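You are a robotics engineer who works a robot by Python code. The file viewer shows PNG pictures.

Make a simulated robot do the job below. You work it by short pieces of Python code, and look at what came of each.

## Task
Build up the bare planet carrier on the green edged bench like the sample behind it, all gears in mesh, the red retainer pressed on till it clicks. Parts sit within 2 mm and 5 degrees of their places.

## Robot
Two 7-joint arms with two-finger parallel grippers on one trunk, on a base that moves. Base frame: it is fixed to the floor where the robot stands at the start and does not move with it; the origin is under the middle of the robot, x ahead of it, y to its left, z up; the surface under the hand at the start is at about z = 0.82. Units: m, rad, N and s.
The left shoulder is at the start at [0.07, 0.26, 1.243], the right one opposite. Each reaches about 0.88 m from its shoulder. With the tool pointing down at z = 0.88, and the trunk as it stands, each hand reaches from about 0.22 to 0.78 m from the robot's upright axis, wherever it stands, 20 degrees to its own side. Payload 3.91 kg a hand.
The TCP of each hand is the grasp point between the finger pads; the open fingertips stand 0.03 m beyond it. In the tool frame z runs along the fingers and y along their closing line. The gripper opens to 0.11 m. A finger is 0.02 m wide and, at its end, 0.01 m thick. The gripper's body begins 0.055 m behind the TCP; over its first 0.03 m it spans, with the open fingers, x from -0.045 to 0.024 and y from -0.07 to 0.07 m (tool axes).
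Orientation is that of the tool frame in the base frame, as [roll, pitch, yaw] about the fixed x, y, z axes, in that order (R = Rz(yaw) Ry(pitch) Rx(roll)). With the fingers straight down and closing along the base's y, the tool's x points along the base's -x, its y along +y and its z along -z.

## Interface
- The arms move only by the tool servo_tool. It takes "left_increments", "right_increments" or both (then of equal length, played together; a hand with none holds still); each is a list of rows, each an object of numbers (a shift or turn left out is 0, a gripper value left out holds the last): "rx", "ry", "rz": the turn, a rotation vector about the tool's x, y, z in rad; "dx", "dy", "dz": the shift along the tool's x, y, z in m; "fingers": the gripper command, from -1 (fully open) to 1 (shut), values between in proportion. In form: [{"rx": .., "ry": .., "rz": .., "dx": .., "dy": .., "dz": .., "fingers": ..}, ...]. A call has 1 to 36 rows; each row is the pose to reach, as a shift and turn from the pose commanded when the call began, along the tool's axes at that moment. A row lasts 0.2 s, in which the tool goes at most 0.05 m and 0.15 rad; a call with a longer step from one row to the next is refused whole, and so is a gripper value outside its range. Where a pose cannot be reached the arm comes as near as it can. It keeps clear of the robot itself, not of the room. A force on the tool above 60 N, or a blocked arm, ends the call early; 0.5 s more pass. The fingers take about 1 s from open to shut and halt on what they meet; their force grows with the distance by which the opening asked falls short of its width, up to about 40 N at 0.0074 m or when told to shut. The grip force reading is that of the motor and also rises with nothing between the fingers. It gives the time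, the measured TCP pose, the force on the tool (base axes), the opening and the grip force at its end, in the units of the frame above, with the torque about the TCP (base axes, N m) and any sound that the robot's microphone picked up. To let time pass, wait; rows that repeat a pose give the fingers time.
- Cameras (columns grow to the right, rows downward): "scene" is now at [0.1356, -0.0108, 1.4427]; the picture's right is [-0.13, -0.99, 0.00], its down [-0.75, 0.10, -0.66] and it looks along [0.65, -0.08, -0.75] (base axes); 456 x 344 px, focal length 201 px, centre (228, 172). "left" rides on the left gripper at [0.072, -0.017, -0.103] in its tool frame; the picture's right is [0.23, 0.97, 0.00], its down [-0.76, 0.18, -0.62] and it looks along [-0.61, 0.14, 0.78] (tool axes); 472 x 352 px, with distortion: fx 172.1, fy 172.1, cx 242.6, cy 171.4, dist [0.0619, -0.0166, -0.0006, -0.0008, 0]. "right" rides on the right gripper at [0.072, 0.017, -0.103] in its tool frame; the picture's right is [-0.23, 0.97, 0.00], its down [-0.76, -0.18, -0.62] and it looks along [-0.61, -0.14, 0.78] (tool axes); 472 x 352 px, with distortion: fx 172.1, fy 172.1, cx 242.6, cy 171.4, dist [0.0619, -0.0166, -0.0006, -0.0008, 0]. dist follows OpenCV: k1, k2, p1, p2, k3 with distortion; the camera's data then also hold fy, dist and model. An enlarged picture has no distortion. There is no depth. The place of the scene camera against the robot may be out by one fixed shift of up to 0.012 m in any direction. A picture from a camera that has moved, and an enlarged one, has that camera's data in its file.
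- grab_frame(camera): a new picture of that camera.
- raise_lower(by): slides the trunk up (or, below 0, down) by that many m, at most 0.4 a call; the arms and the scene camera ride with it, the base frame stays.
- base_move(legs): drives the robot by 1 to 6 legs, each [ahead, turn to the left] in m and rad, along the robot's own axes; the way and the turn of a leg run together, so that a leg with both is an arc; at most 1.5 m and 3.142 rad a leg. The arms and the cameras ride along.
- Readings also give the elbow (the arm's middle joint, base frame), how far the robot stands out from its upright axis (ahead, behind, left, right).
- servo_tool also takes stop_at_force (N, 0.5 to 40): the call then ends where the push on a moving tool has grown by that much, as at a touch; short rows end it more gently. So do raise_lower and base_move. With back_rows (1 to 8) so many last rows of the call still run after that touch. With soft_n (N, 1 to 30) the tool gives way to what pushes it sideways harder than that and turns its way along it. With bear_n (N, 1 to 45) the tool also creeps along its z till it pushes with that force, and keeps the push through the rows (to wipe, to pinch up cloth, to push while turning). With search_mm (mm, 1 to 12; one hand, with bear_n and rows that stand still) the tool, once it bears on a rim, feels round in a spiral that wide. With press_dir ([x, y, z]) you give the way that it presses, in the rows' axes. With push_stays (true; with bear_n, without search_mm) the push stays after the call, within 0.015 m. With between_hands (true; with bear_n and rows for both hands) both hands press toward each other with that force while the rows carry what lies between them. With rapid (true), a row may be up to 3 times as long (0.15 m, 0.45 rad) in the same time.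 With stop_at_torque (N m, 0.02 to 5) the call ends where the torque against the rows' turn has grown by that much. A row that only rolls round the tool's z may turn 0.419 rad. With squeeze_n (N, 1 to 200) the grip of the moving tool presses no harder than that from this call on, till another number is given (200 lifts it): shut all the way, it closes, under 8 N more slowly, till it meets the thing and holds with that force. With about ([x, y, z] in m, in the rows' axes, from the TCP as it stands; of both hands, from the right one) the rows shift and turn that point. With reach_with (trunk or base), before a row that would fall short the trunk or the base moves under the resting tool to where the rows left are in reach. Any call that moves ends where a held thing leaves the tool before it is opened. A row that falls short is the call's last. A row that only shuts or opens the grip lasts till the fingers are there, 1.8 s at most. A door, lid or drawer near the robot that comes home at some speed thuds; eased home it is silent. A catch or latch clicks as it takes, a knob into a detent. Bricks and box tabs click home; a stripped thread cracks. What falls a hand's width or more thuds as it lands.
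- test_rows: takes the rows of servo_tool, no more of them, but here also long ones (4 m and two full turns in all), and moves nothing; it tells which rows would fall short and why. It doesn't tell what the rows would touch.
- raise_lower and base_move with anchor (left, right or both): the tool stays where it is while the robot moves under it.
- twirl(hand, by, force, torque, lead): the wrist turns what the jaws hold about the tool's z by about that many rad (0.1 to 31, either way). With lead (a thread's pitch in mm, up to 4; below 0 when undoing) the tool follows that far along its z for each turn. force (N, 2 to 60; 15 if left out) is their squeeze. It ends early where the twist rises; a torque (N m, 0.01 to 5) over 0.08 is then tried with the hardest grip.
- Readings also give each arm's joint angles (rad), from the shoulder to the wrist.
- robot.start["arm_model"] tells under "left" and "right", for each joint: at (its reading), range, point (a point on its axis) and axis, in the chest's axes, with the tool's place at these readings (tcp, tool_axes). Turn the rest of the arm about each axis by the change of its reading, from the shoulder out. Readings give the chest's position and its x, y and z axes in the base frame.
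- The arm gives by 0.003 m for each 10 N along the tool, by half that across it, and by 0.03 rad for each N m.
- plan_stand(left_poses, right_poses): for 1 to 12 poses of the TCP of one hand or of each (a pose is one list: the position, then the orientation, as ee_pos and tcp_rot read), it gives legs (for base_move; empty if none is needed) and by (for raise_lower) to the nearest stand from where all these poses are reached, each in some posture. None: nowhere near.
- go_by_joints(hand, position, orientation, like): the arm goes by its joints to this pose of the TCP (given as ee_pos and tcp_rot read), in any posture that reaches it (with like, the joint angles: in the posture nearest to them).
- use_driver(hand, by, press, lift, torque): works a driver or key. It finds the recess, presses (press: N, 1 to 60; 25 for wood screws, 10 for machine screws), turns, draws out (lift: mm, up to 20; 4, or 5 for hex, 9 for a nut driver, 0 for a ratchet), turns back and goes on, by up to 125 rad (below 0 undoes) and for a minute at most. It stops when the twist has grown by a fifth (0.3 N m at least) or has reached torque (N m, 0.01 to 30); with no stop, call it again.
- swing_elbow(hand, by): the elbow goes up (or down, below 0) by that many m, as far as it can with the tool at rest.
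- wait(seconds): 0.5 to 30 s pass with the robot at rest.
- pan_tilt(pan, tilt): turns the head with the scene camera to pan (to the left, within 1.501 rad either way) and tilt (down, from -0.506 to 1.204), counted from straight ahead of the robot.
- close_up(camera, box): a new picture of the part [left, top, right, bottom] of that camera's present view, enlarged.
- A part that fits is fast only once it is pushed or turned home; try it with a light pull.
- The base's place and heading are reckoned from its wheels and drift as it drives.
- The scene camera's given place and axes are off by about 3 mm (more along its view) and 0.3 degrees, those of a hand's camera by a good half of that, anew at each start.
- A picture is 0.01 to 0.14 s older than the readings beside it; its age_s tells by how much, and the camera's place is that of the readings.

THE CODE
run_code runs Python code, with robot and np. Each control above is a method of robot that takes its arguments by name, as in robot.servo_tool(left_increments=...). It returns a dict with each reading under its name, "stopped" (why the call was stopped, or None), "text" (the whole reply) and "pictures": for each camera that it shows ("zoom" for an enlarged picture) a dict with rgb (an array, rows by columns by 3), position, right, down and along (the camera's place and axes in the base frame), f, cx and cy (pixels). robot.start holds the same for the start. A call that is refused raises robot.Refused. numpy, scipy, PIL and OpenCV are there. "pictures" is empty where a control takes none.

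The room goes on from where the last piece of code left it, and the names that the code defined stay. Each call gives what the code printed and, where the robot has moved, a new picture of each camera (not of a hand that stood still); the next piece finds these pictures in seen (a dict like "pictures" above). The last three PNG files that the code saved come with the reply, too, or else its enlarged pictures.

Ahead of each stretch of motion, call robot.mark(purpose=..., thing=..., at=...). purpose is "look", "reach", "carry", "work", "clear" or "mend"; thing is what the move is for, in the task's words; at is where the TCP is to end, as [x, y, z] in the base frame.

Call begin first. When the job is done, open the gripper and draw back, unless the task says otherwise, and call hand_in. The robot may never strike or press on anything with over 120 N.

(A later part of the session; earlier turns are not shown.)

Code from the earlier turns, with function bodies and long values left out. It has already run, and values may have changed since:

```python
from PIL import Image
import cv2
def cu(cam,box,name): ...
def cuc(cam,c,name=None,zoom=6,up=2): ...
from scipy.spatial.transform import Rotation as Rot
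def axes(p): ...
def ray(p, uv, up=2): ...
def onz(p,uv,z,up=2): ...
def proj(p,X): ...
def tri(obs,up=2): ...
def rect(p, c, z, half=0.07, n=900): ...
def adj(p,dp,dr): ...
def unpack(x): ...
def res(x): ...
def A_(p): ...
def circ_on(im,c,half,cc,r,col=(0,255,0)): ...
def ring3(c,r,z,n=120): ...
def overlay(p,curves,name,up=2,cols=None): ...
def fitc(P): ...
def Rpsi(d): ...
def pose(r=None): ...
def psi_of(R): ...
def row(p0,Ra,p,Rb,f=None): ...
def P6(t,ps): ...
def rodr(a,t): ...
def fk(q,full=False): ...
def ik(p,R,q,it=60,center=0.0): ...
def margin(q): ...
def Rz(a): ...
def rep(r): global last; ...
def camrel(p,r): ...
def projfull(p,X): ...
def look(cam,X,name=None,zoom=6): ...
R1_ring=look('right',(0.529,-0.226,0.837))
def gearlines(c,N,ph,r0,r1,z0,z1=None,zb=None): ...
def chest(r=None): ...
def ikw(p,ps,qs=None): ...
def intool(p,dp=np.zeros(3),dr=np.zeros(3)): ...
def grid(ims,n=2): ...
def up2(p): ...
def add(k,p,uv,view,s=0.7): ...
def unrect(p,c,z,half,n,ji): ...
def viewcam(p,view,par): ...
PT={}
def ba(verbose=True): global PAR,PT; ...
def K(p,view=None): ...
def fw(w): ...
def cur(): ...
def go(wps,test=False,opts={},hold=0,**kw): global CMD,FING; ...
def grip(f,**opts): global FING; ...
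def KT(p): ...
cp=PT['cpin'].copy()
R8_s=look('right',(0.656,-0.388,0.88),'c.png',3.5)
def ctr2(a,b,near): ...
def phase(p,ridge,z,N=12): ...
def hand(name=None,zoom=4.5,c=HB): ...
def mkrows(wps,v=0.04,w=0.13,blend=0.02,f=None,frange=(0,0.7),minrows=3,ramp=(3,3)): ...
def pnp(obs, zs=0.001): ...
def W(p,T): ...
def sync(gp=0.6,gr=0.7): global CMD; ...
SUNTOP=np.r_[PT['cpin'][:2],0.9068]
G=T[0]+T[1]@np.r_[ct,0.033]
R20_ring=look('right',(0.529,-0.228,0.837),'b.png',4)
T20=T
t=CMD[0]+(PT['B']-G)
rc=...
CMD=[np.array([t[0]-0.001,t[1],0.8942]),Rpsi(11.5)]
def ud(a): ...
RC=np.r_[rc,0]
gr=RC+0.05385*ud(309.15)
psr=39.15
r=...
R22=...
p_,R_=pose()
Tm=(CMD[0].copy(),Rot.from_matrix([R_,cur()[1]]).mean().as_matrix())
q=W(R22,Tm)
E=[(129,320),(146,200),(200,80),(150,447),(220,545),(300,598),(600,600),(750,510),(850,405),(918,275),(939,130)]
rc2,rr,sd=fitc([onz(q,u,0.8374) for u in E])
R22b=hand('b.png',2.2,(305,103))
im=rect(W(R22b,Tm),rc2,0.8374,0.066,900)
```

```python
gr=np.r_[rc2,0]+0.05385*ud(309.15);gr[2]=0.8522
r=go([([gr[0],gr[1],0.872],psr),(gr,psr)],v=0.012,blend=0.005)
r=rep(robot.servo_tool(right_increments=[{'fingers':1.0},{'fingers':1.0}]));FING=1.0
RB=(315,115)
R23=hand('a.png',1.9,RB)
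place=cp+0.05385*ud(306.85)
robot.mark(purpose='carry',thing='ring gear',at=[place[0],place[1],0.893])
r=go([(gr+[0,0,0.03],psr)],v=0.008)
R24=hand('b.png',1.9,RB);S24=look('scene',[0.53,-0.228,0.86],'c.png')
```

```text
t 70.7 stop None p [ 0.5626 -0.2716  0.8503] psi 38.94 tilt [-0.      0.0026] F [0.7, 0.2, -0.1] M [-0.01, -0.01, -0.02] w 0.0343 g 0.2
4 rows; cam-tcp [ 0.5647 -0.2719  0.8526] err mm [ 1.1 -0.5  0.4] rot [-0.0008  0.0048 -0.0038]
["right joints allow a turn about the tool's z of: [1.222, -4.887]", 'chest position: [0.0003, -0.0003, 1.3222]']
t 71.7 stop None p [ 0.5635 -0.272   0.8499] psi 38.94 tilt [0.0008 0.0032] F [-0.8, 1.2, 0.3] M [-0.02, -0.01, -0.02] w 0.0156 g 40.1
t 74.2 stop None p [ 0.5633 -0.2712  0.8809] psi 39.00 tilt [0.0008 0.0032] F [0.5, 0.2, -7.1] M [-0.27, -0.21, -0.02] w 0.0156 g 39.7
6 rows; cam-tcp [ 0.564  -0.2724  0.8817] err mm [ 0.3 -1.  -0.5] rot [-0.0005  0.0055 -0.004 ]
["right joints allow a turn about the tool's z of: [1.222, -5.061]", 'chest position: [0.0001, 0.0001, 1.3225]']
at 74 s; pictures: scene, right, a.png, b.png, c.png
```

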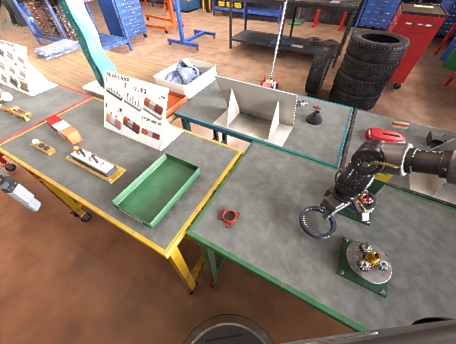

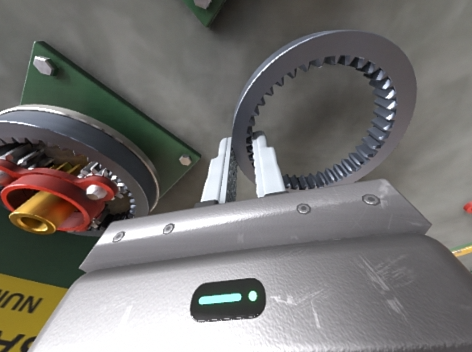

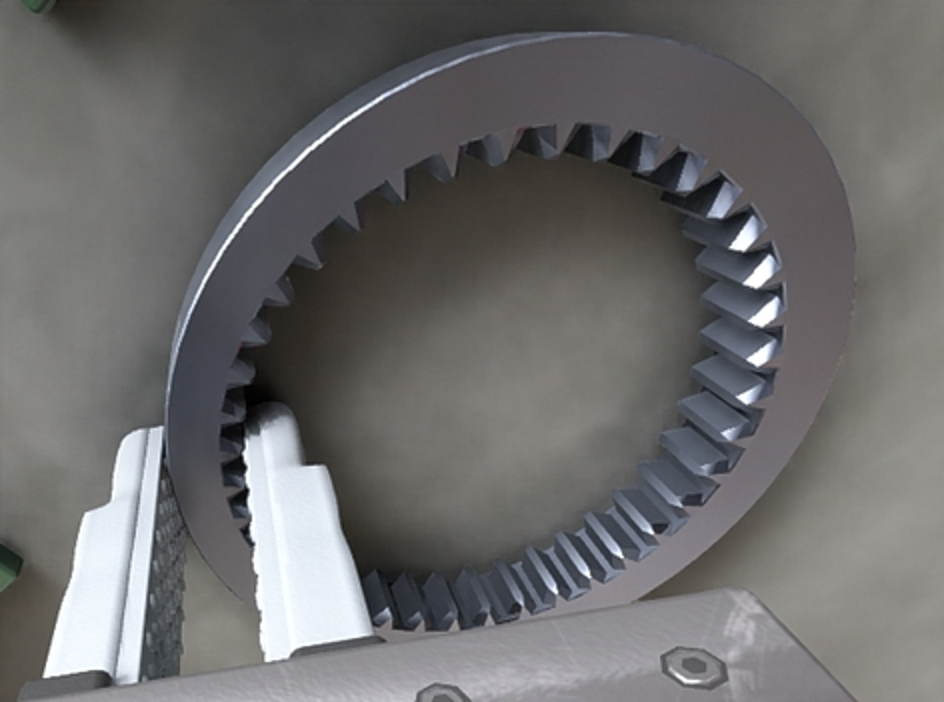

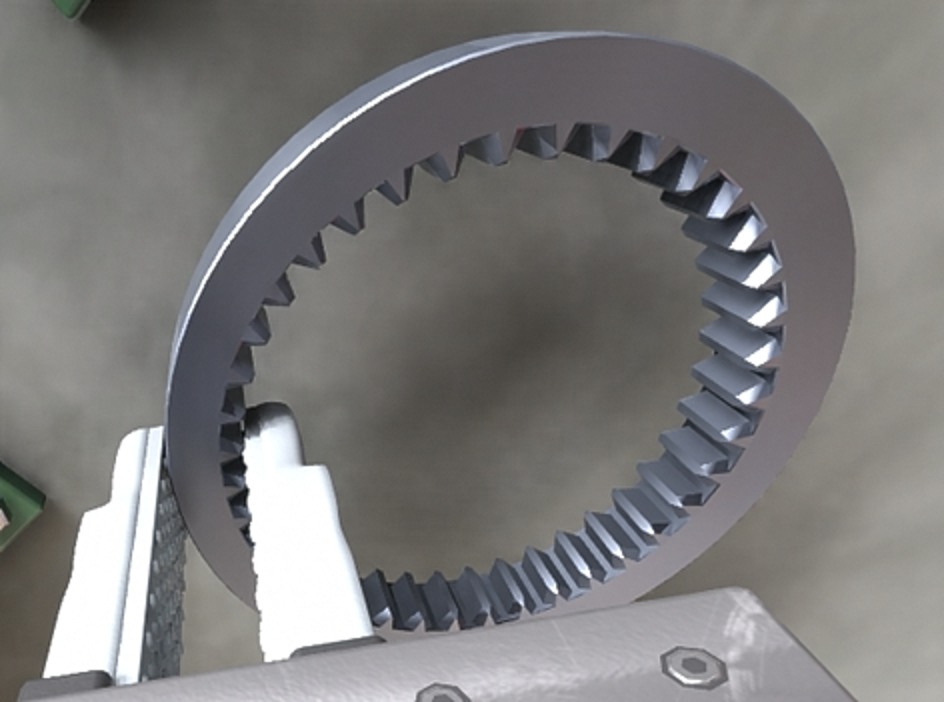

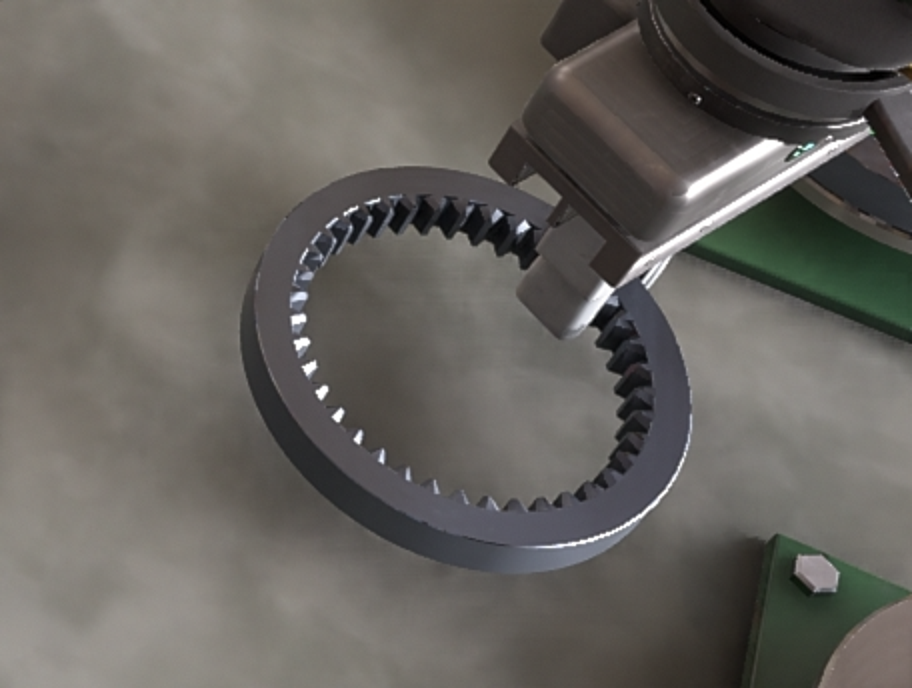

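```python
E=[(167,420),(182,330),(240,225),(330,133),(450,64),(610,34),(740,67),(820,140),(856,260),(825,400),(740,525),(650,591),(200,543),(240,595)]
for z in (0.013,0.014,0.015,0.016):print(z,fitc([onz(KT(R24),u,z) for u in E]))
crt=fitc([onz(KT(R24),u,0.0145) for u in E])[0]
psp=36.9
place=cp-Rpsi(psp)@np.r_[crt,0];print(place)
r=go([([gr[0]-0.005,gr[1]-0.005,0.957],psr),([place[0],place[1],0.966],psp),([place[0],place[1],0.920],psp)],v=0.024,blend=[0.04,0.018],ramp=(4,5))
if r and not r['stopped']:
    R25=hand('a.png',1.9,RB);S25=look('scene',cp,'b.png')
    print([(proj(K(R25),PT[k])+.5)*2-.5 for k in ('A','B','C','cpin')])
```

```text
0.013 (array([0.001 , 0.0536]), np.float64(0.06077327022482039), np.float64(0.000406300064484809))
0.014 (array([0.0004, 0.0539]), np.float64(0.06130531899702271), np.float64(0.0004098570797590479))
0.015 (array([-0.0003,  0.0543]), np.float64(0.061837367769225014), np.float64(0.00041341409503328254))
0.016 (array([-0.0009,  0.0546]), np.float64(0.062369416541427226), np.float64(0.00041697111030751765))
[ 0.4517 -0.4146  0.8949]
t 77.7 stop None p [ 0.4507 -0.4172  0.9204] psi 36.99 tilt [0.0005 0.0004] F [-0.4, 0.1, -6.3] M [-0.26, -0.2, 0.0] w 0.0156 g 39.9
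16 rows; cam-tcp [ 0.4511 -0.417   0.9215] err mm [-0.6 -2.3  1.5] rot [0.0024 0.0009 0.0007]
["right joints allow a turn about the tool's z of: [1.222, -4.712]", 'chest position: [0.0, -0.0003, 1.3225]']
[array([634.6218, 361.648 ]), array([403.9429, 531.9444]), array([366.6916, 298.7904]), array([473.6897, 418.6176])]
at 78 s; pictures: scene, right, a.png, b.png
```

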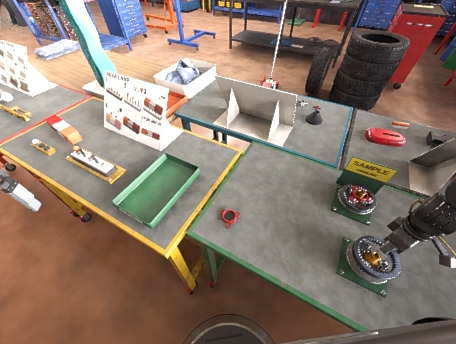

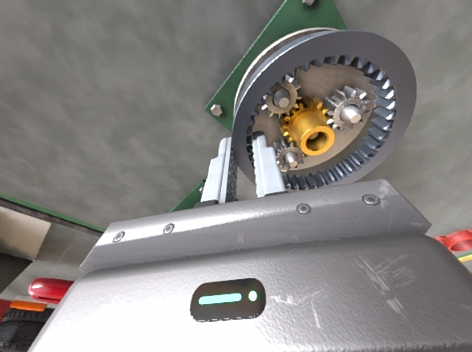

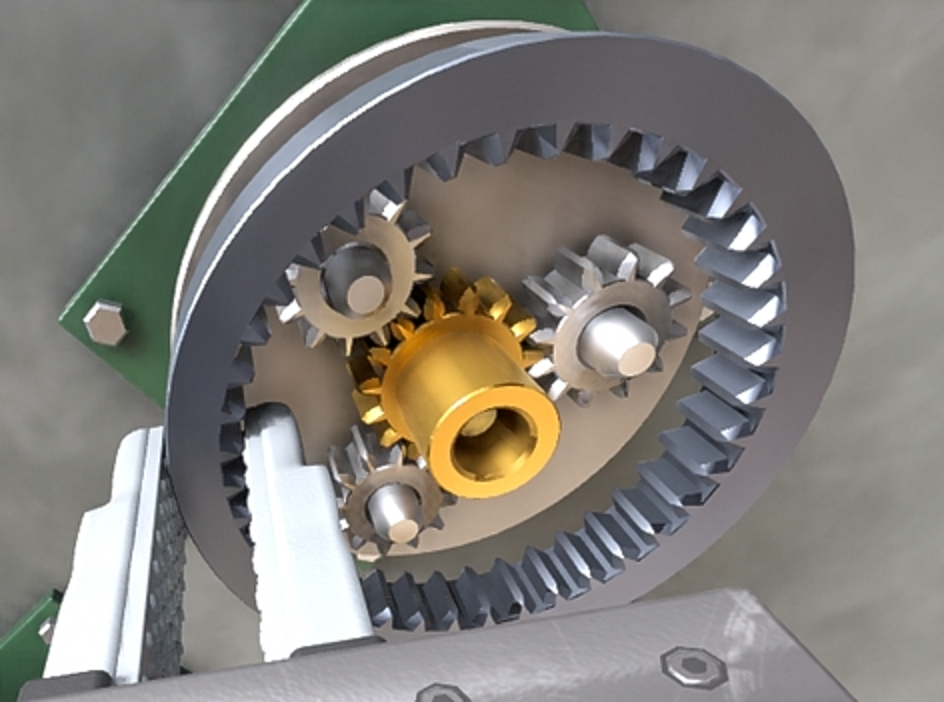

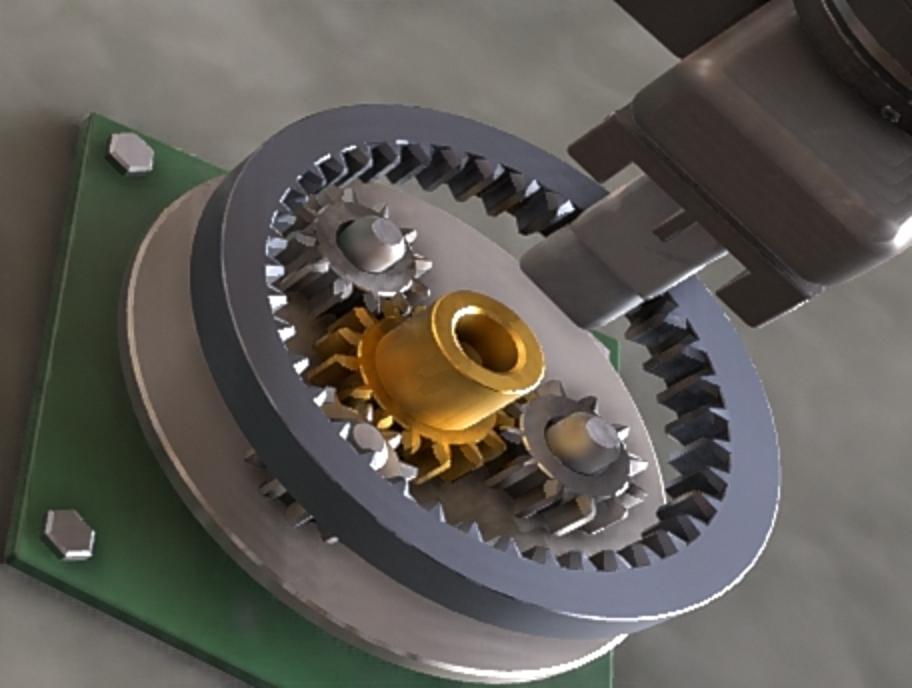

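```python
obs=[('A',R25,(636,359)),('B',R25,(403,531)),('C',R25,(365,295)),(SUNTOP,R25,(495,441)),('b4',R25,(103,326))]
T=pnp(obs)
def tiles(x0,y0,x1,y1,zoom=5):
    w,h=472/zoom,352/zoom;out=[]
    for x in np.linspace(x0+w/2,x1-w/2,int(np.ceil((x1-x0)/(w*0.85)))):
        for y in np.linspace(y0+h/2,y1-h/2,int(np.ceil((y1-y0)/(h*0.85)))): out.append(hand(None,zoom,(x,y)))
    return out
def mosaic(ts,T,c,z,half,n):
    s=2*half/n;j,i=np.meshgrid(np.arange(n),np.arange(n))
    X=np.stack([c[0]-(i-(n-1)/2)*s,c[1]-(j-(n-1)/2)*s,np.full(i.shape,z)],-1);acc=np.zeros((n,n,3));ws=np.zeros((n,n))
    for p in ts:
        uv=proj(W(p,T),X).astype(np.float32);w=np.clip(np.minimum(np.minimum(uv[...,0],471-uv[...,0]),np.minimum(uv[...,1],351-uv[...,1])),0,30)
        acc+=cv2.remap(p['rgb'],uv[...,0],uv[...,1],cv2.INTER_CUBIC)*w[...,None];ws+=w
    return (acc/np.maximum(ws,1e-6)[...,None]).astype(np.uint8)
def draw(im,c,half,curves,col=(0,255,0)):
    n=im.shape[0];s=2*half/n
    for cv in curves:
        cv=np.array(cv);ji=np.stack([(n-1)/2-(cv[:,1]-c[1])/s,(n-1)/2-(cv[:,0]-c[0])/s],-1)
        cv2.polylines(im,[np.round(ji*16).astype(np.int32)],False,col,1,cv2.LINE_AA,4)
    return im
TS=tiles(228,25,422,195)
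zr=T[0][2]-0.0150
rc3,rr,sd=fitc([onz(W(R25,T),u,zr) for u in E]);print(rc3,rr,sd,PT['cpin'])
im=mosaic(TS,T,rc3,zr,0.066,1100)
draw(im,rc3,0.066,[ring3(rc3,0.0618,0),ring3(rc3,0.0518,0)]+gearlines(rc3,39,11.4,0.052,0.057,0))
Image.fromarray(im).save('a.png')
im=mosaic(TS,T,cp,0.8785,0.055,1100)
for k in 'ABC':draw(im,cp,0.055,[ring3(PT[k],0.012,0)]+gearlines(PT[k],12,26.3,0.012,0.0175,0))
Image.fromarray(im).save('b.png')
```

```text
pnp [ 0.452  -0.4158  0.9203] minus cmd [ 0.3 -1.2  0.3] psi 36.95 res [ 0.4 -0.6  0.1 -0.2  0.1 -0.7 -1.2  1.6  1.  -0.3  0.3  0.2 -0.3  0.2  0.3 -0.1]
[ 0.4195 -0.3721] 0.06193558419459405 0.00043506285333884355 [ 0.4194 -0.3714  0.895 ]
at 78 s; pictures: a.png, b.png
```

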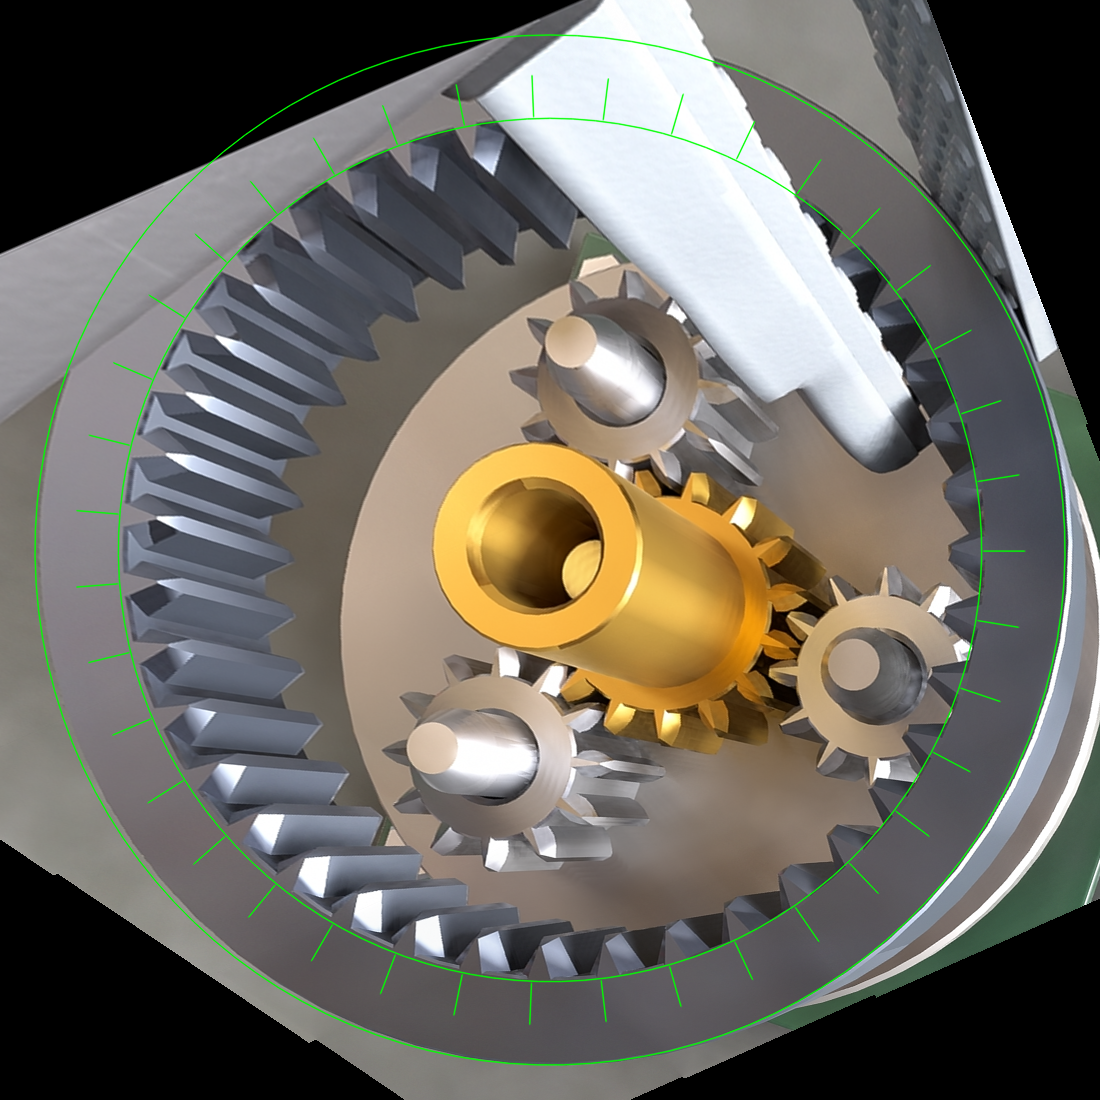

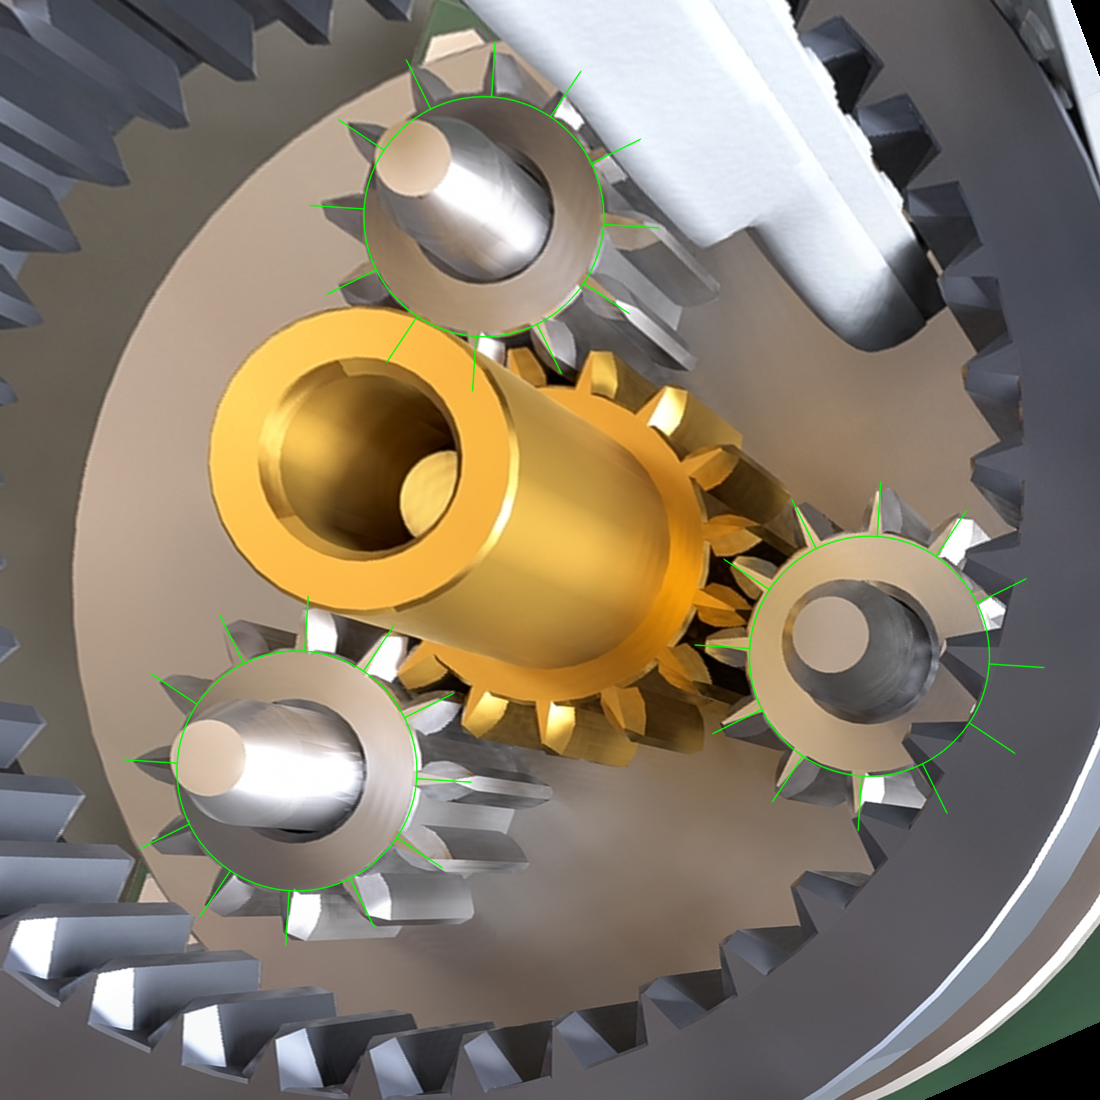

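```python
t=CMD[0]+np.r_[PT['cpin'][:2]-rc3,0]
r=go([([t[0],t[1],0.917],psp),([t[0],t[1],0.889],psp)],v=0.003,blend=0.002,opts=dict(stop_at_force=10),ramp=(2,3))
R26=hand('a.png',1.9,RB);S26=look('scene',cp-[0,0,0.015],'b.png')
```

```text
t 80.7 stop stopped in row 12 (right hand): the force on the tool changed by as much as was asked; the commanded pose now lies on the row's line, as far along as the tool got p [ 0.4516 -0.4152  0.8936] psi 36.99 tilt [0.0015 0.0024] F [0.4, -0.3, -5.0] M [-0.28, -0.06, 0.0] w 0.0156 g 40.5
12 rows; cam-tcp [ 0.4522 -0.4158  0.8929] err mm [ 0.6 -1.9  3.9] rot [0.0015 0.0039 0.0014]
["right joints allow a turn about the tool's z of: [1.222, -4.538]", 'chest position: [-0.0002, -0.0001, 1.3224]', "stopped in row 12 (right hand): the force on the tool changed by as much as was asked; the commanded pose now lies on the row's line, as far along as the tool got"]
at 81 s; pictures: scene, right, a.png, b.png
```

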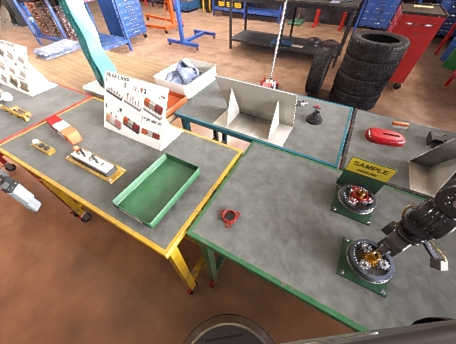

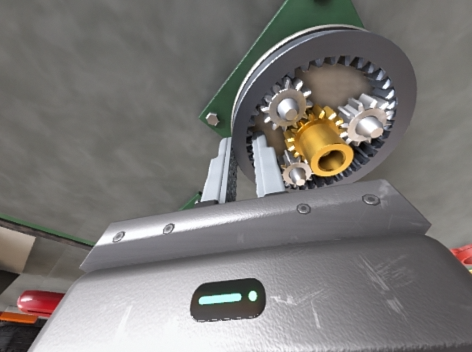

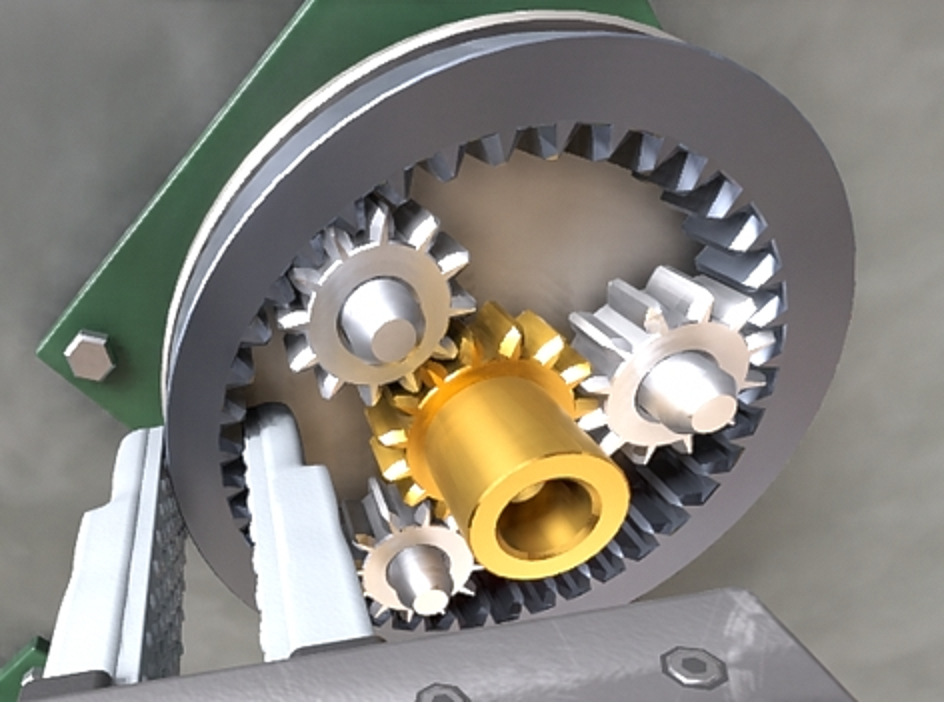

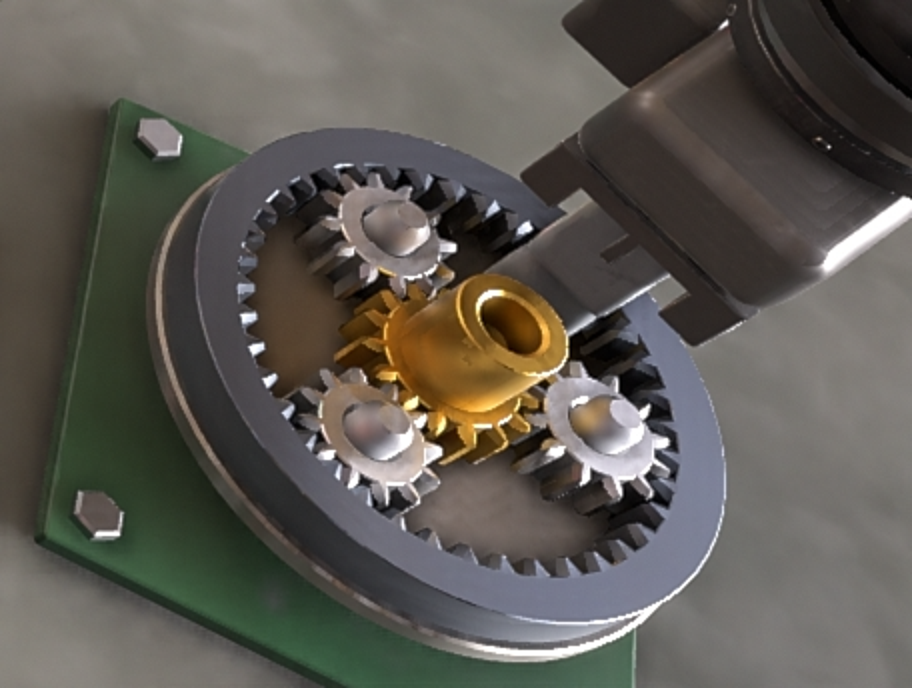

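```python
CMD=[np.array([t[0],t[1]-0.0008,0.8934]),Rpsi(psp)]
rt=np.mean([PT['ret_e%d'%i] for i in (1,2,3)],0);print(rt,[np.degrees(np.arctan2(*(PT['ret_e%d'%i]-rt)[1::-1]))%120 for i in (1,2,3)])
pst=61.0
robot.mark(purpose='clear',thing='ring gear',at=[t[0],t[1],0.96])
grip(fw(0.023))
robot.mark(purpose='reach',thing='red retainer',at=[rt[0],rt[1],0.856])
r=go([([CMD[0][0],CMD[0][1],0.970],psp),([rt[0]-0.002,rt[1]-0.015,0.935],pst),([rt[0],rt[1],0.885],pst)],f=fw(0.067),frange=(0.3,0.6),blend=[0.025,0.04],v=0.045,ramp=(4,4))
if r:R27=hand('a.png',3.3,(243,133));S27=look('scene',cp-[0,0,0.015],'b.png',6)
```

```text
[0.5127 0.087  0.8248] [np.float64(61.16345644915933), np.float64(60.89176863838014), np.float64(61.03244877921203)]
t 82.2 stop None p [ 0.4517 -0.4152  0.8932] psi 37.10 tilt [0.0039 0.0042] F [0.5, 0.1, 0.2] M [0.01, 0.0, 0.0] w 0.023 g 0.0
t 86.0 stop None p [0.5136 0.0876 0.8845] psi 60.77 tilt [-0.0024  0.0018] F [0.1, 0.3, -0.4] M [-0.03, 0.01, 0.03] w 0.0658 g 0.0
17 rows; cam-tcp [0.514  0.0877 0.8851] err mm [1.3 0.7 0.1] rot [-0.0067  0.0039 -0.0028]
["right joints allow a turn about the tool's z of: [1.047, -5.411]", 'chest position: [-0.0003, 0.0006, 1.3227]']
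at 86 s; pictures: scene, right, a.png, b.png
```

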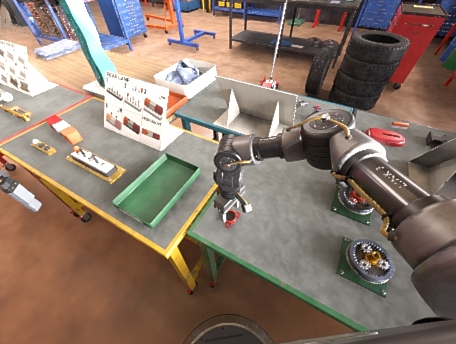

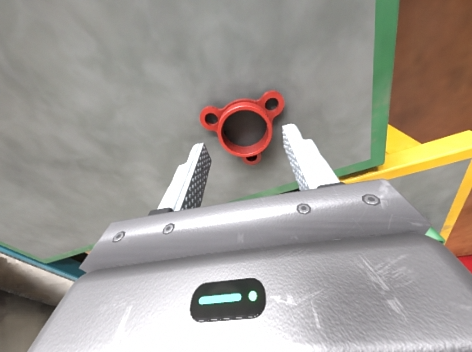

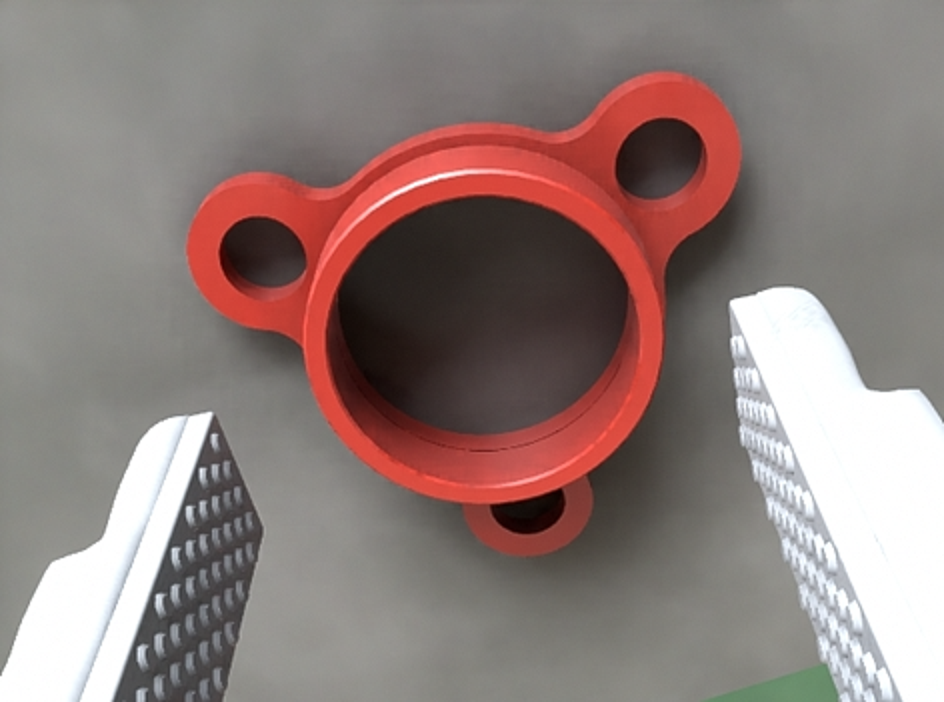

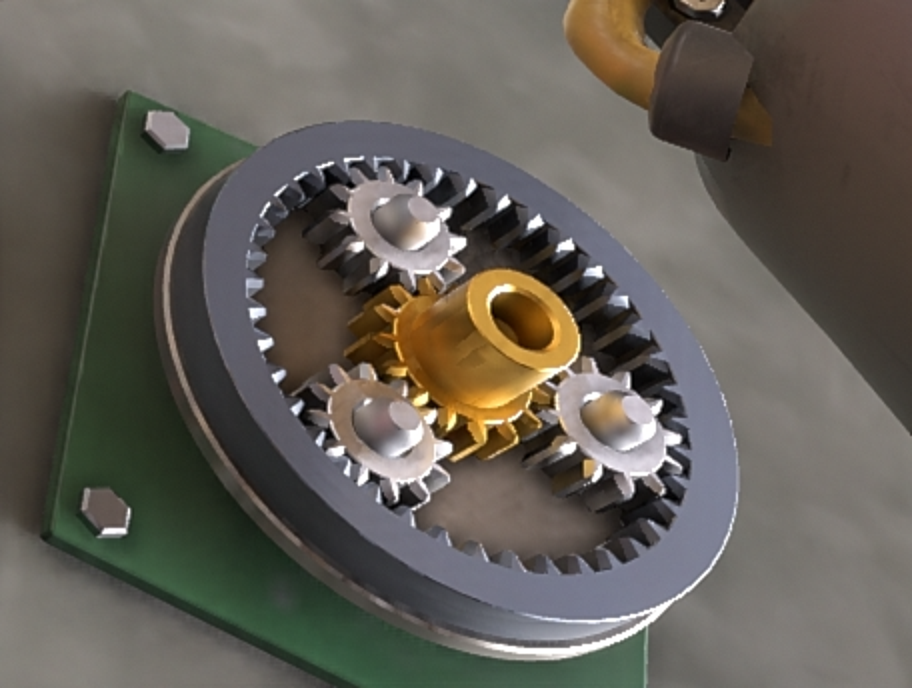

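```python
sync(0.5,0.0)
p_,R_=pose();Tm=(CMD[0].copy(),Rot.from_matrix([R_,cur()[1]]).mean().as_matrix());q=W(R27,Tm)
h1=[(219,255),(260,216),(308,260),(266,300)];h2=[(615,168),(664,117),(708,162),(658,211)];h3=[(490,506),(527,533),(565,503)]
H=[fitc([onz(q,u,0.8248) for u in h]) for h in (h1,h2,h3)];print(H)
Hc=np.array([h[0] for h in H]);c_=Hc.mean(0);print(c_,np.linalg.norm(Hc-c_,axis=1),np.degrees(np.arctan2(*(Hc-c_).T[::-1]))%120)
inner=[(327,335),(485,196),(641,335),(490,484),(375,237),(595,238)];outer=[(305,340),(490,503),(663,340),(360,455),(615,455)]
for z in (0.834,0.835,0.836):print(z,fitc([onz(q,u,z) for u in inner]),fitc([onz(q,u,z) for u in outer]))
# sample: collar top height
qs=K(R8_s,'R8');si=[(280,360),(350,329),(450,350),(520,400),(547,450),(490,484)]
for z in (0.892,0.894,0.896):print(z,fitc([onz(qs,u,z) for u in si]),PT['ssun'])
```

```text
[(array([0.5295, 0.0585]), np.float64(0.006393569201015536), np.float64(7.279037935039617e-05)), (array([0.4785, 0.0867]), np.float64(0.00641039564317947), np.float64(2.0248869699176266e-05)), (array([0.5285, 0.1167]), np.float64(0.006367833211561663), np.float64(3.5081196046320204e-15))]
[0.5122 0.0873] [0.0336 0.0336 0.0336] [61.0513 60.9547 60.9683]
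0.834 (array([0.5127, 0.0878]), np.float64(0.022664480705951763), np.float64(7.202932692638494e-05)) (array([0.5127, 0.0882]), np.float64(0.02595816722321045), np.float64(0.00028360141137304877))
0.835 (array([0.5124, 0.0874]), np.float64(0.022515892370061893), np.float64(7.155710265784852e-05)) (array([0.5124, 0.0878]), np.float64(0.025787985478451323), np.float64(0.00028174212051533044))
0.836 (array([0.5121, 0.087 ]), np.float64(0.0223673040341765), np.float64(7.108487838931013e-05)) (array([0.5121, 0.0874]), np.float64(0.0256178037337034), np.float64(0.00027988282965764767))
0.892 (array([ 0.6616, -0.3875]), np.float64(0.02276207186073101), np.float64(0.0004027061369571348)) [ 0.6561 -0.388   0.9068]
0.894 (array([ 0.6583, -0.3881]), np.float64(0.02249018666304235), np.float64(0.00039789594927612277)) [ 0.6561 -0.388   0.9068]
0.896 (array([ 0.655 , -0.3887]), np.float64(0.022218301465343586), np.float64(0.00039308576159517125)) [ 0.6561 -0.388   0.9068]
at 86 s; pictures: none, as the robot has not moved
```

```python
g=np.r_[c_,0.8565]-Rpsi(pst)@np.array([0.0012,0,0])
r=go([([g[0],g[1],0.874],pst),(g,pst)],v=0.011,blend=0.005)
r=rep(robot.servo_tool(right_increments=[{'fingers':1.0},{'fingers':1.0}]));FING=1.0
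R28=hand('a.png',2.9,(243,145))
```

```text
t 87.1 stop None p [0.5126 0.0897 0.8556] psi 60.77 tilt [-0.0024  0.0018] F [-0.2, 0.3, 2.1] M [-0.03, -0.05, 0.02] w 0.0658 g 0.1
4 rows; cam-tcp [0.511 0.09  0.856] err mm [-1.7  1.7 -0.5] rot [-0.0062  0.0034 -0.0034]
["right joints allow a turn about the tool's z of: [1.047, -5.411]", 'chest position: [-0.0003, 0.0006, 1.3227]']
t 88.5 stop None p [0.5114 0.089  0.8542] psi 60.77 tilt [-0.0034  0.0001] F [-0.3, -0.2, 3.3] M [-0.03, -0.08, -0.03] w 0.0505 g 39.9
at 89 s; pictures: scene, right, a.png
```

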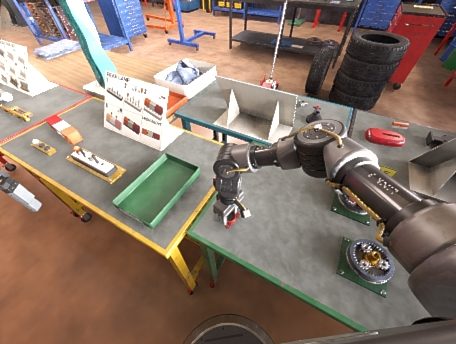

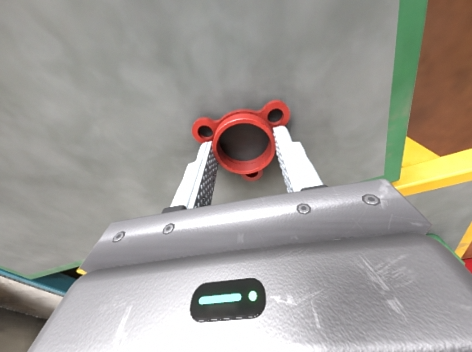

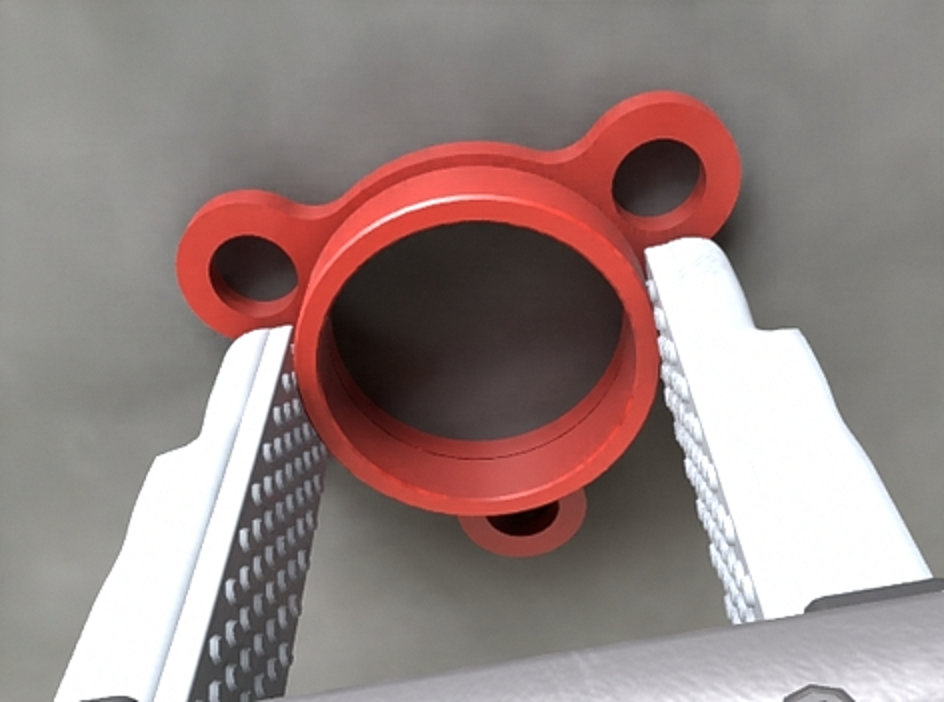

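```python
h1=[(208,272),(250,235),(299,277),(257,315)];h2=[(612,188),(662,139),(707,180),(656,230)];h3=[(486,519),(522,536),(559,511)]
for z in (0.030,0.031,0.032):
    Ht=np.array([fitc([onz(KT(R28),u,z) for u in h])[0] for h in (h1,h2,h3)]);ctt=Ht.mean(0);print(z,ctt,np.linalg.norm(Ht-ctt,axis=1),np.degrees(np.arctan2(*(Ht-ctt).T[::-1]))%120)
Ht=np.array([fitc([onz(KT(R28),u,0.031) for u in h])[0] for h in (h1,h2,h3)]);ctt=Ht.mean(0)
psq=11.3+np.mean(np.degrees(np.arctan2(*(Ht-ctt).T[::-1]))%120)-60
place=PT['cpin']-Rpsi(psq)@np.r_[ctt,0];print(psq,place)
robot.mark(purpose='carry',thing='red retainer',at=[place[0],place[1],0.917])
r=go([([g[0],g[1],0.935],pst),([place[0],place[1],0.976],psq),([place[0],place[1],0.934],psq)],v=0.036,blend=[0.055,0.02],ramp=(6,6))
if r and not r['stopped']:
    R29=hand('a.png',2.9,(243,145));S29=look('scene',cp,'b.png')
    print([(proj(K(R29),PT[k])+.5)*2-.5 for k in ('A','B','C','cpin')])
```

```text
0.03 [0.0015 0.0001] [0.0333 0.0332 0.0333] [60.0163 59.9126 59.9455]
0.031 [0.0009 0.    ] [0.0335 0.0335 0.0336] [60.0163 59.9126 59.9455]
0.032 [ 0.0004 -0.0001] [0.0338 0.0337 0.0338] [60.0163 59.9126 59.9455]
11.258139624643974 [ 0.4204 -0.3712  0.895 ]
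t 93.6 stop None p [ 0.4218 -0.3703  0.9336] psi 11.55 tilt [ 0.0018 -0.0007] F [-0.2, 0.0, -0.7] M [0.03, -0.04, 0.03] w 0.0505 g 39.9
23 rows; cam-tcp [ 0.4203 -0.3708  0.9348] err mm [-0.   0.4  0.8] rot [0.002  0.0003 0.0023]
["right joints allow a turn about the tool's z of: [0.524, -5.236]", 'chest position: [0.0006, -0.0006, 1.3227]']
[array([642.8583, 149.0517]), array([514.7529, 459.7874]), array([263.7348, 235.0926]), array([473.7494, 308.5984])]
at 94 s; pictures: scene, right, a.png, b.png
```

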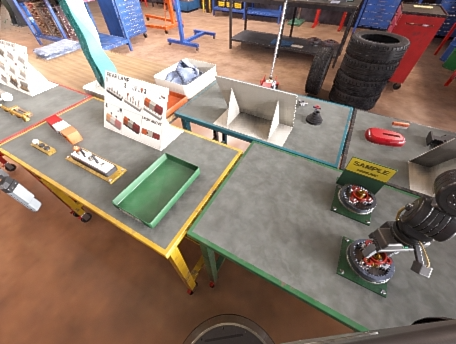

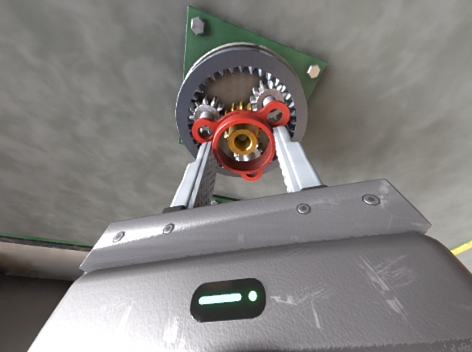

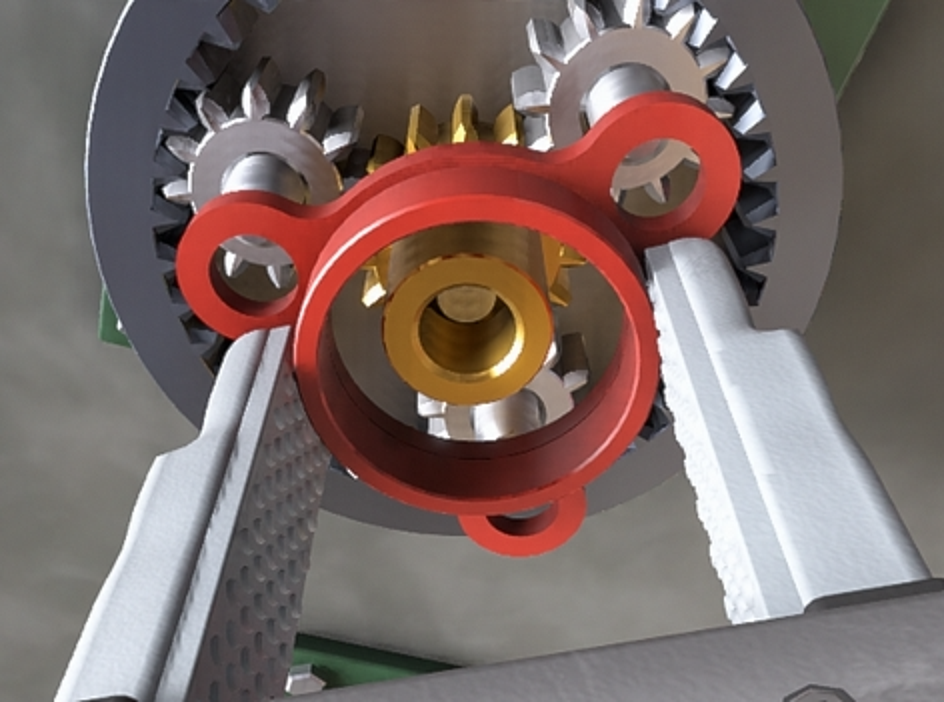

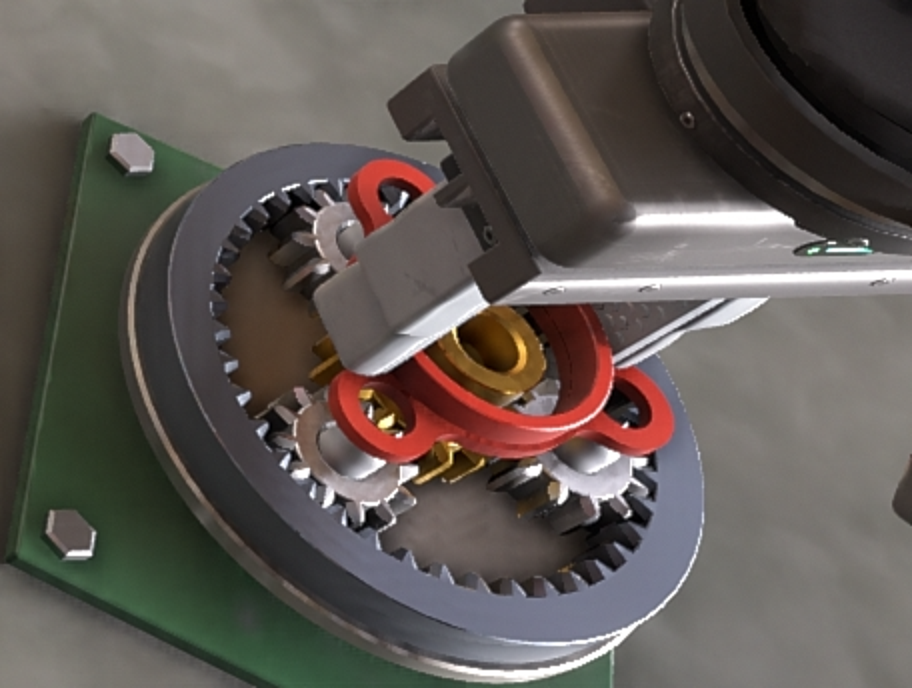

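```python
R29b=hand('b.png',3,(255,62))
print([(proj(K(R29b),PT[k])+.5)*2-.5 for k in ('b1','b2')])
st=fitc([onz(KT(R29),u,0.027) for u in [(383,330),(468,406),(554,330),(468,253)]]);print(st)
ust=(proj(KT(R29),np.r_[st[0],0.027])+.5)*2-.5
T=pnp([(SUNTOP,R29,ust),('cpin',R29,(467,295))])
ct=np.array([0.0005,-0.0001]);G=T[0]+T[1]@np.r_[ct,0.0317];print(PT['cpin']-G)
overlay(W(R29,T),[ring3(PT[k],0.0059,0.8785) for k in 'ABC']+[ring3(PT[k],0.012,0.8785) for k in 'ABC']+[ring3(cp,0.0618,0.8785)],'a.png')
```

```text
[array([825.7818, 414.0207]), array([145.2801, 160.1087])]
(array([ 0.0038, -0.0007]), np.float64(0.012375756273644633), np.float64(4.7292909727757536e-05))
pnp [ 0.4229 -0.3699  0.9342] minus cmd [2.5 1.3 0.2] psi 11.47 res [-0.3 -0.2  0.4  0.3  0.7  0.3  0.1  0.  -0.   0. ]
[-0.003  -0.0013 -0.0075]
at 94 s; pictures: b.png, a.png
```

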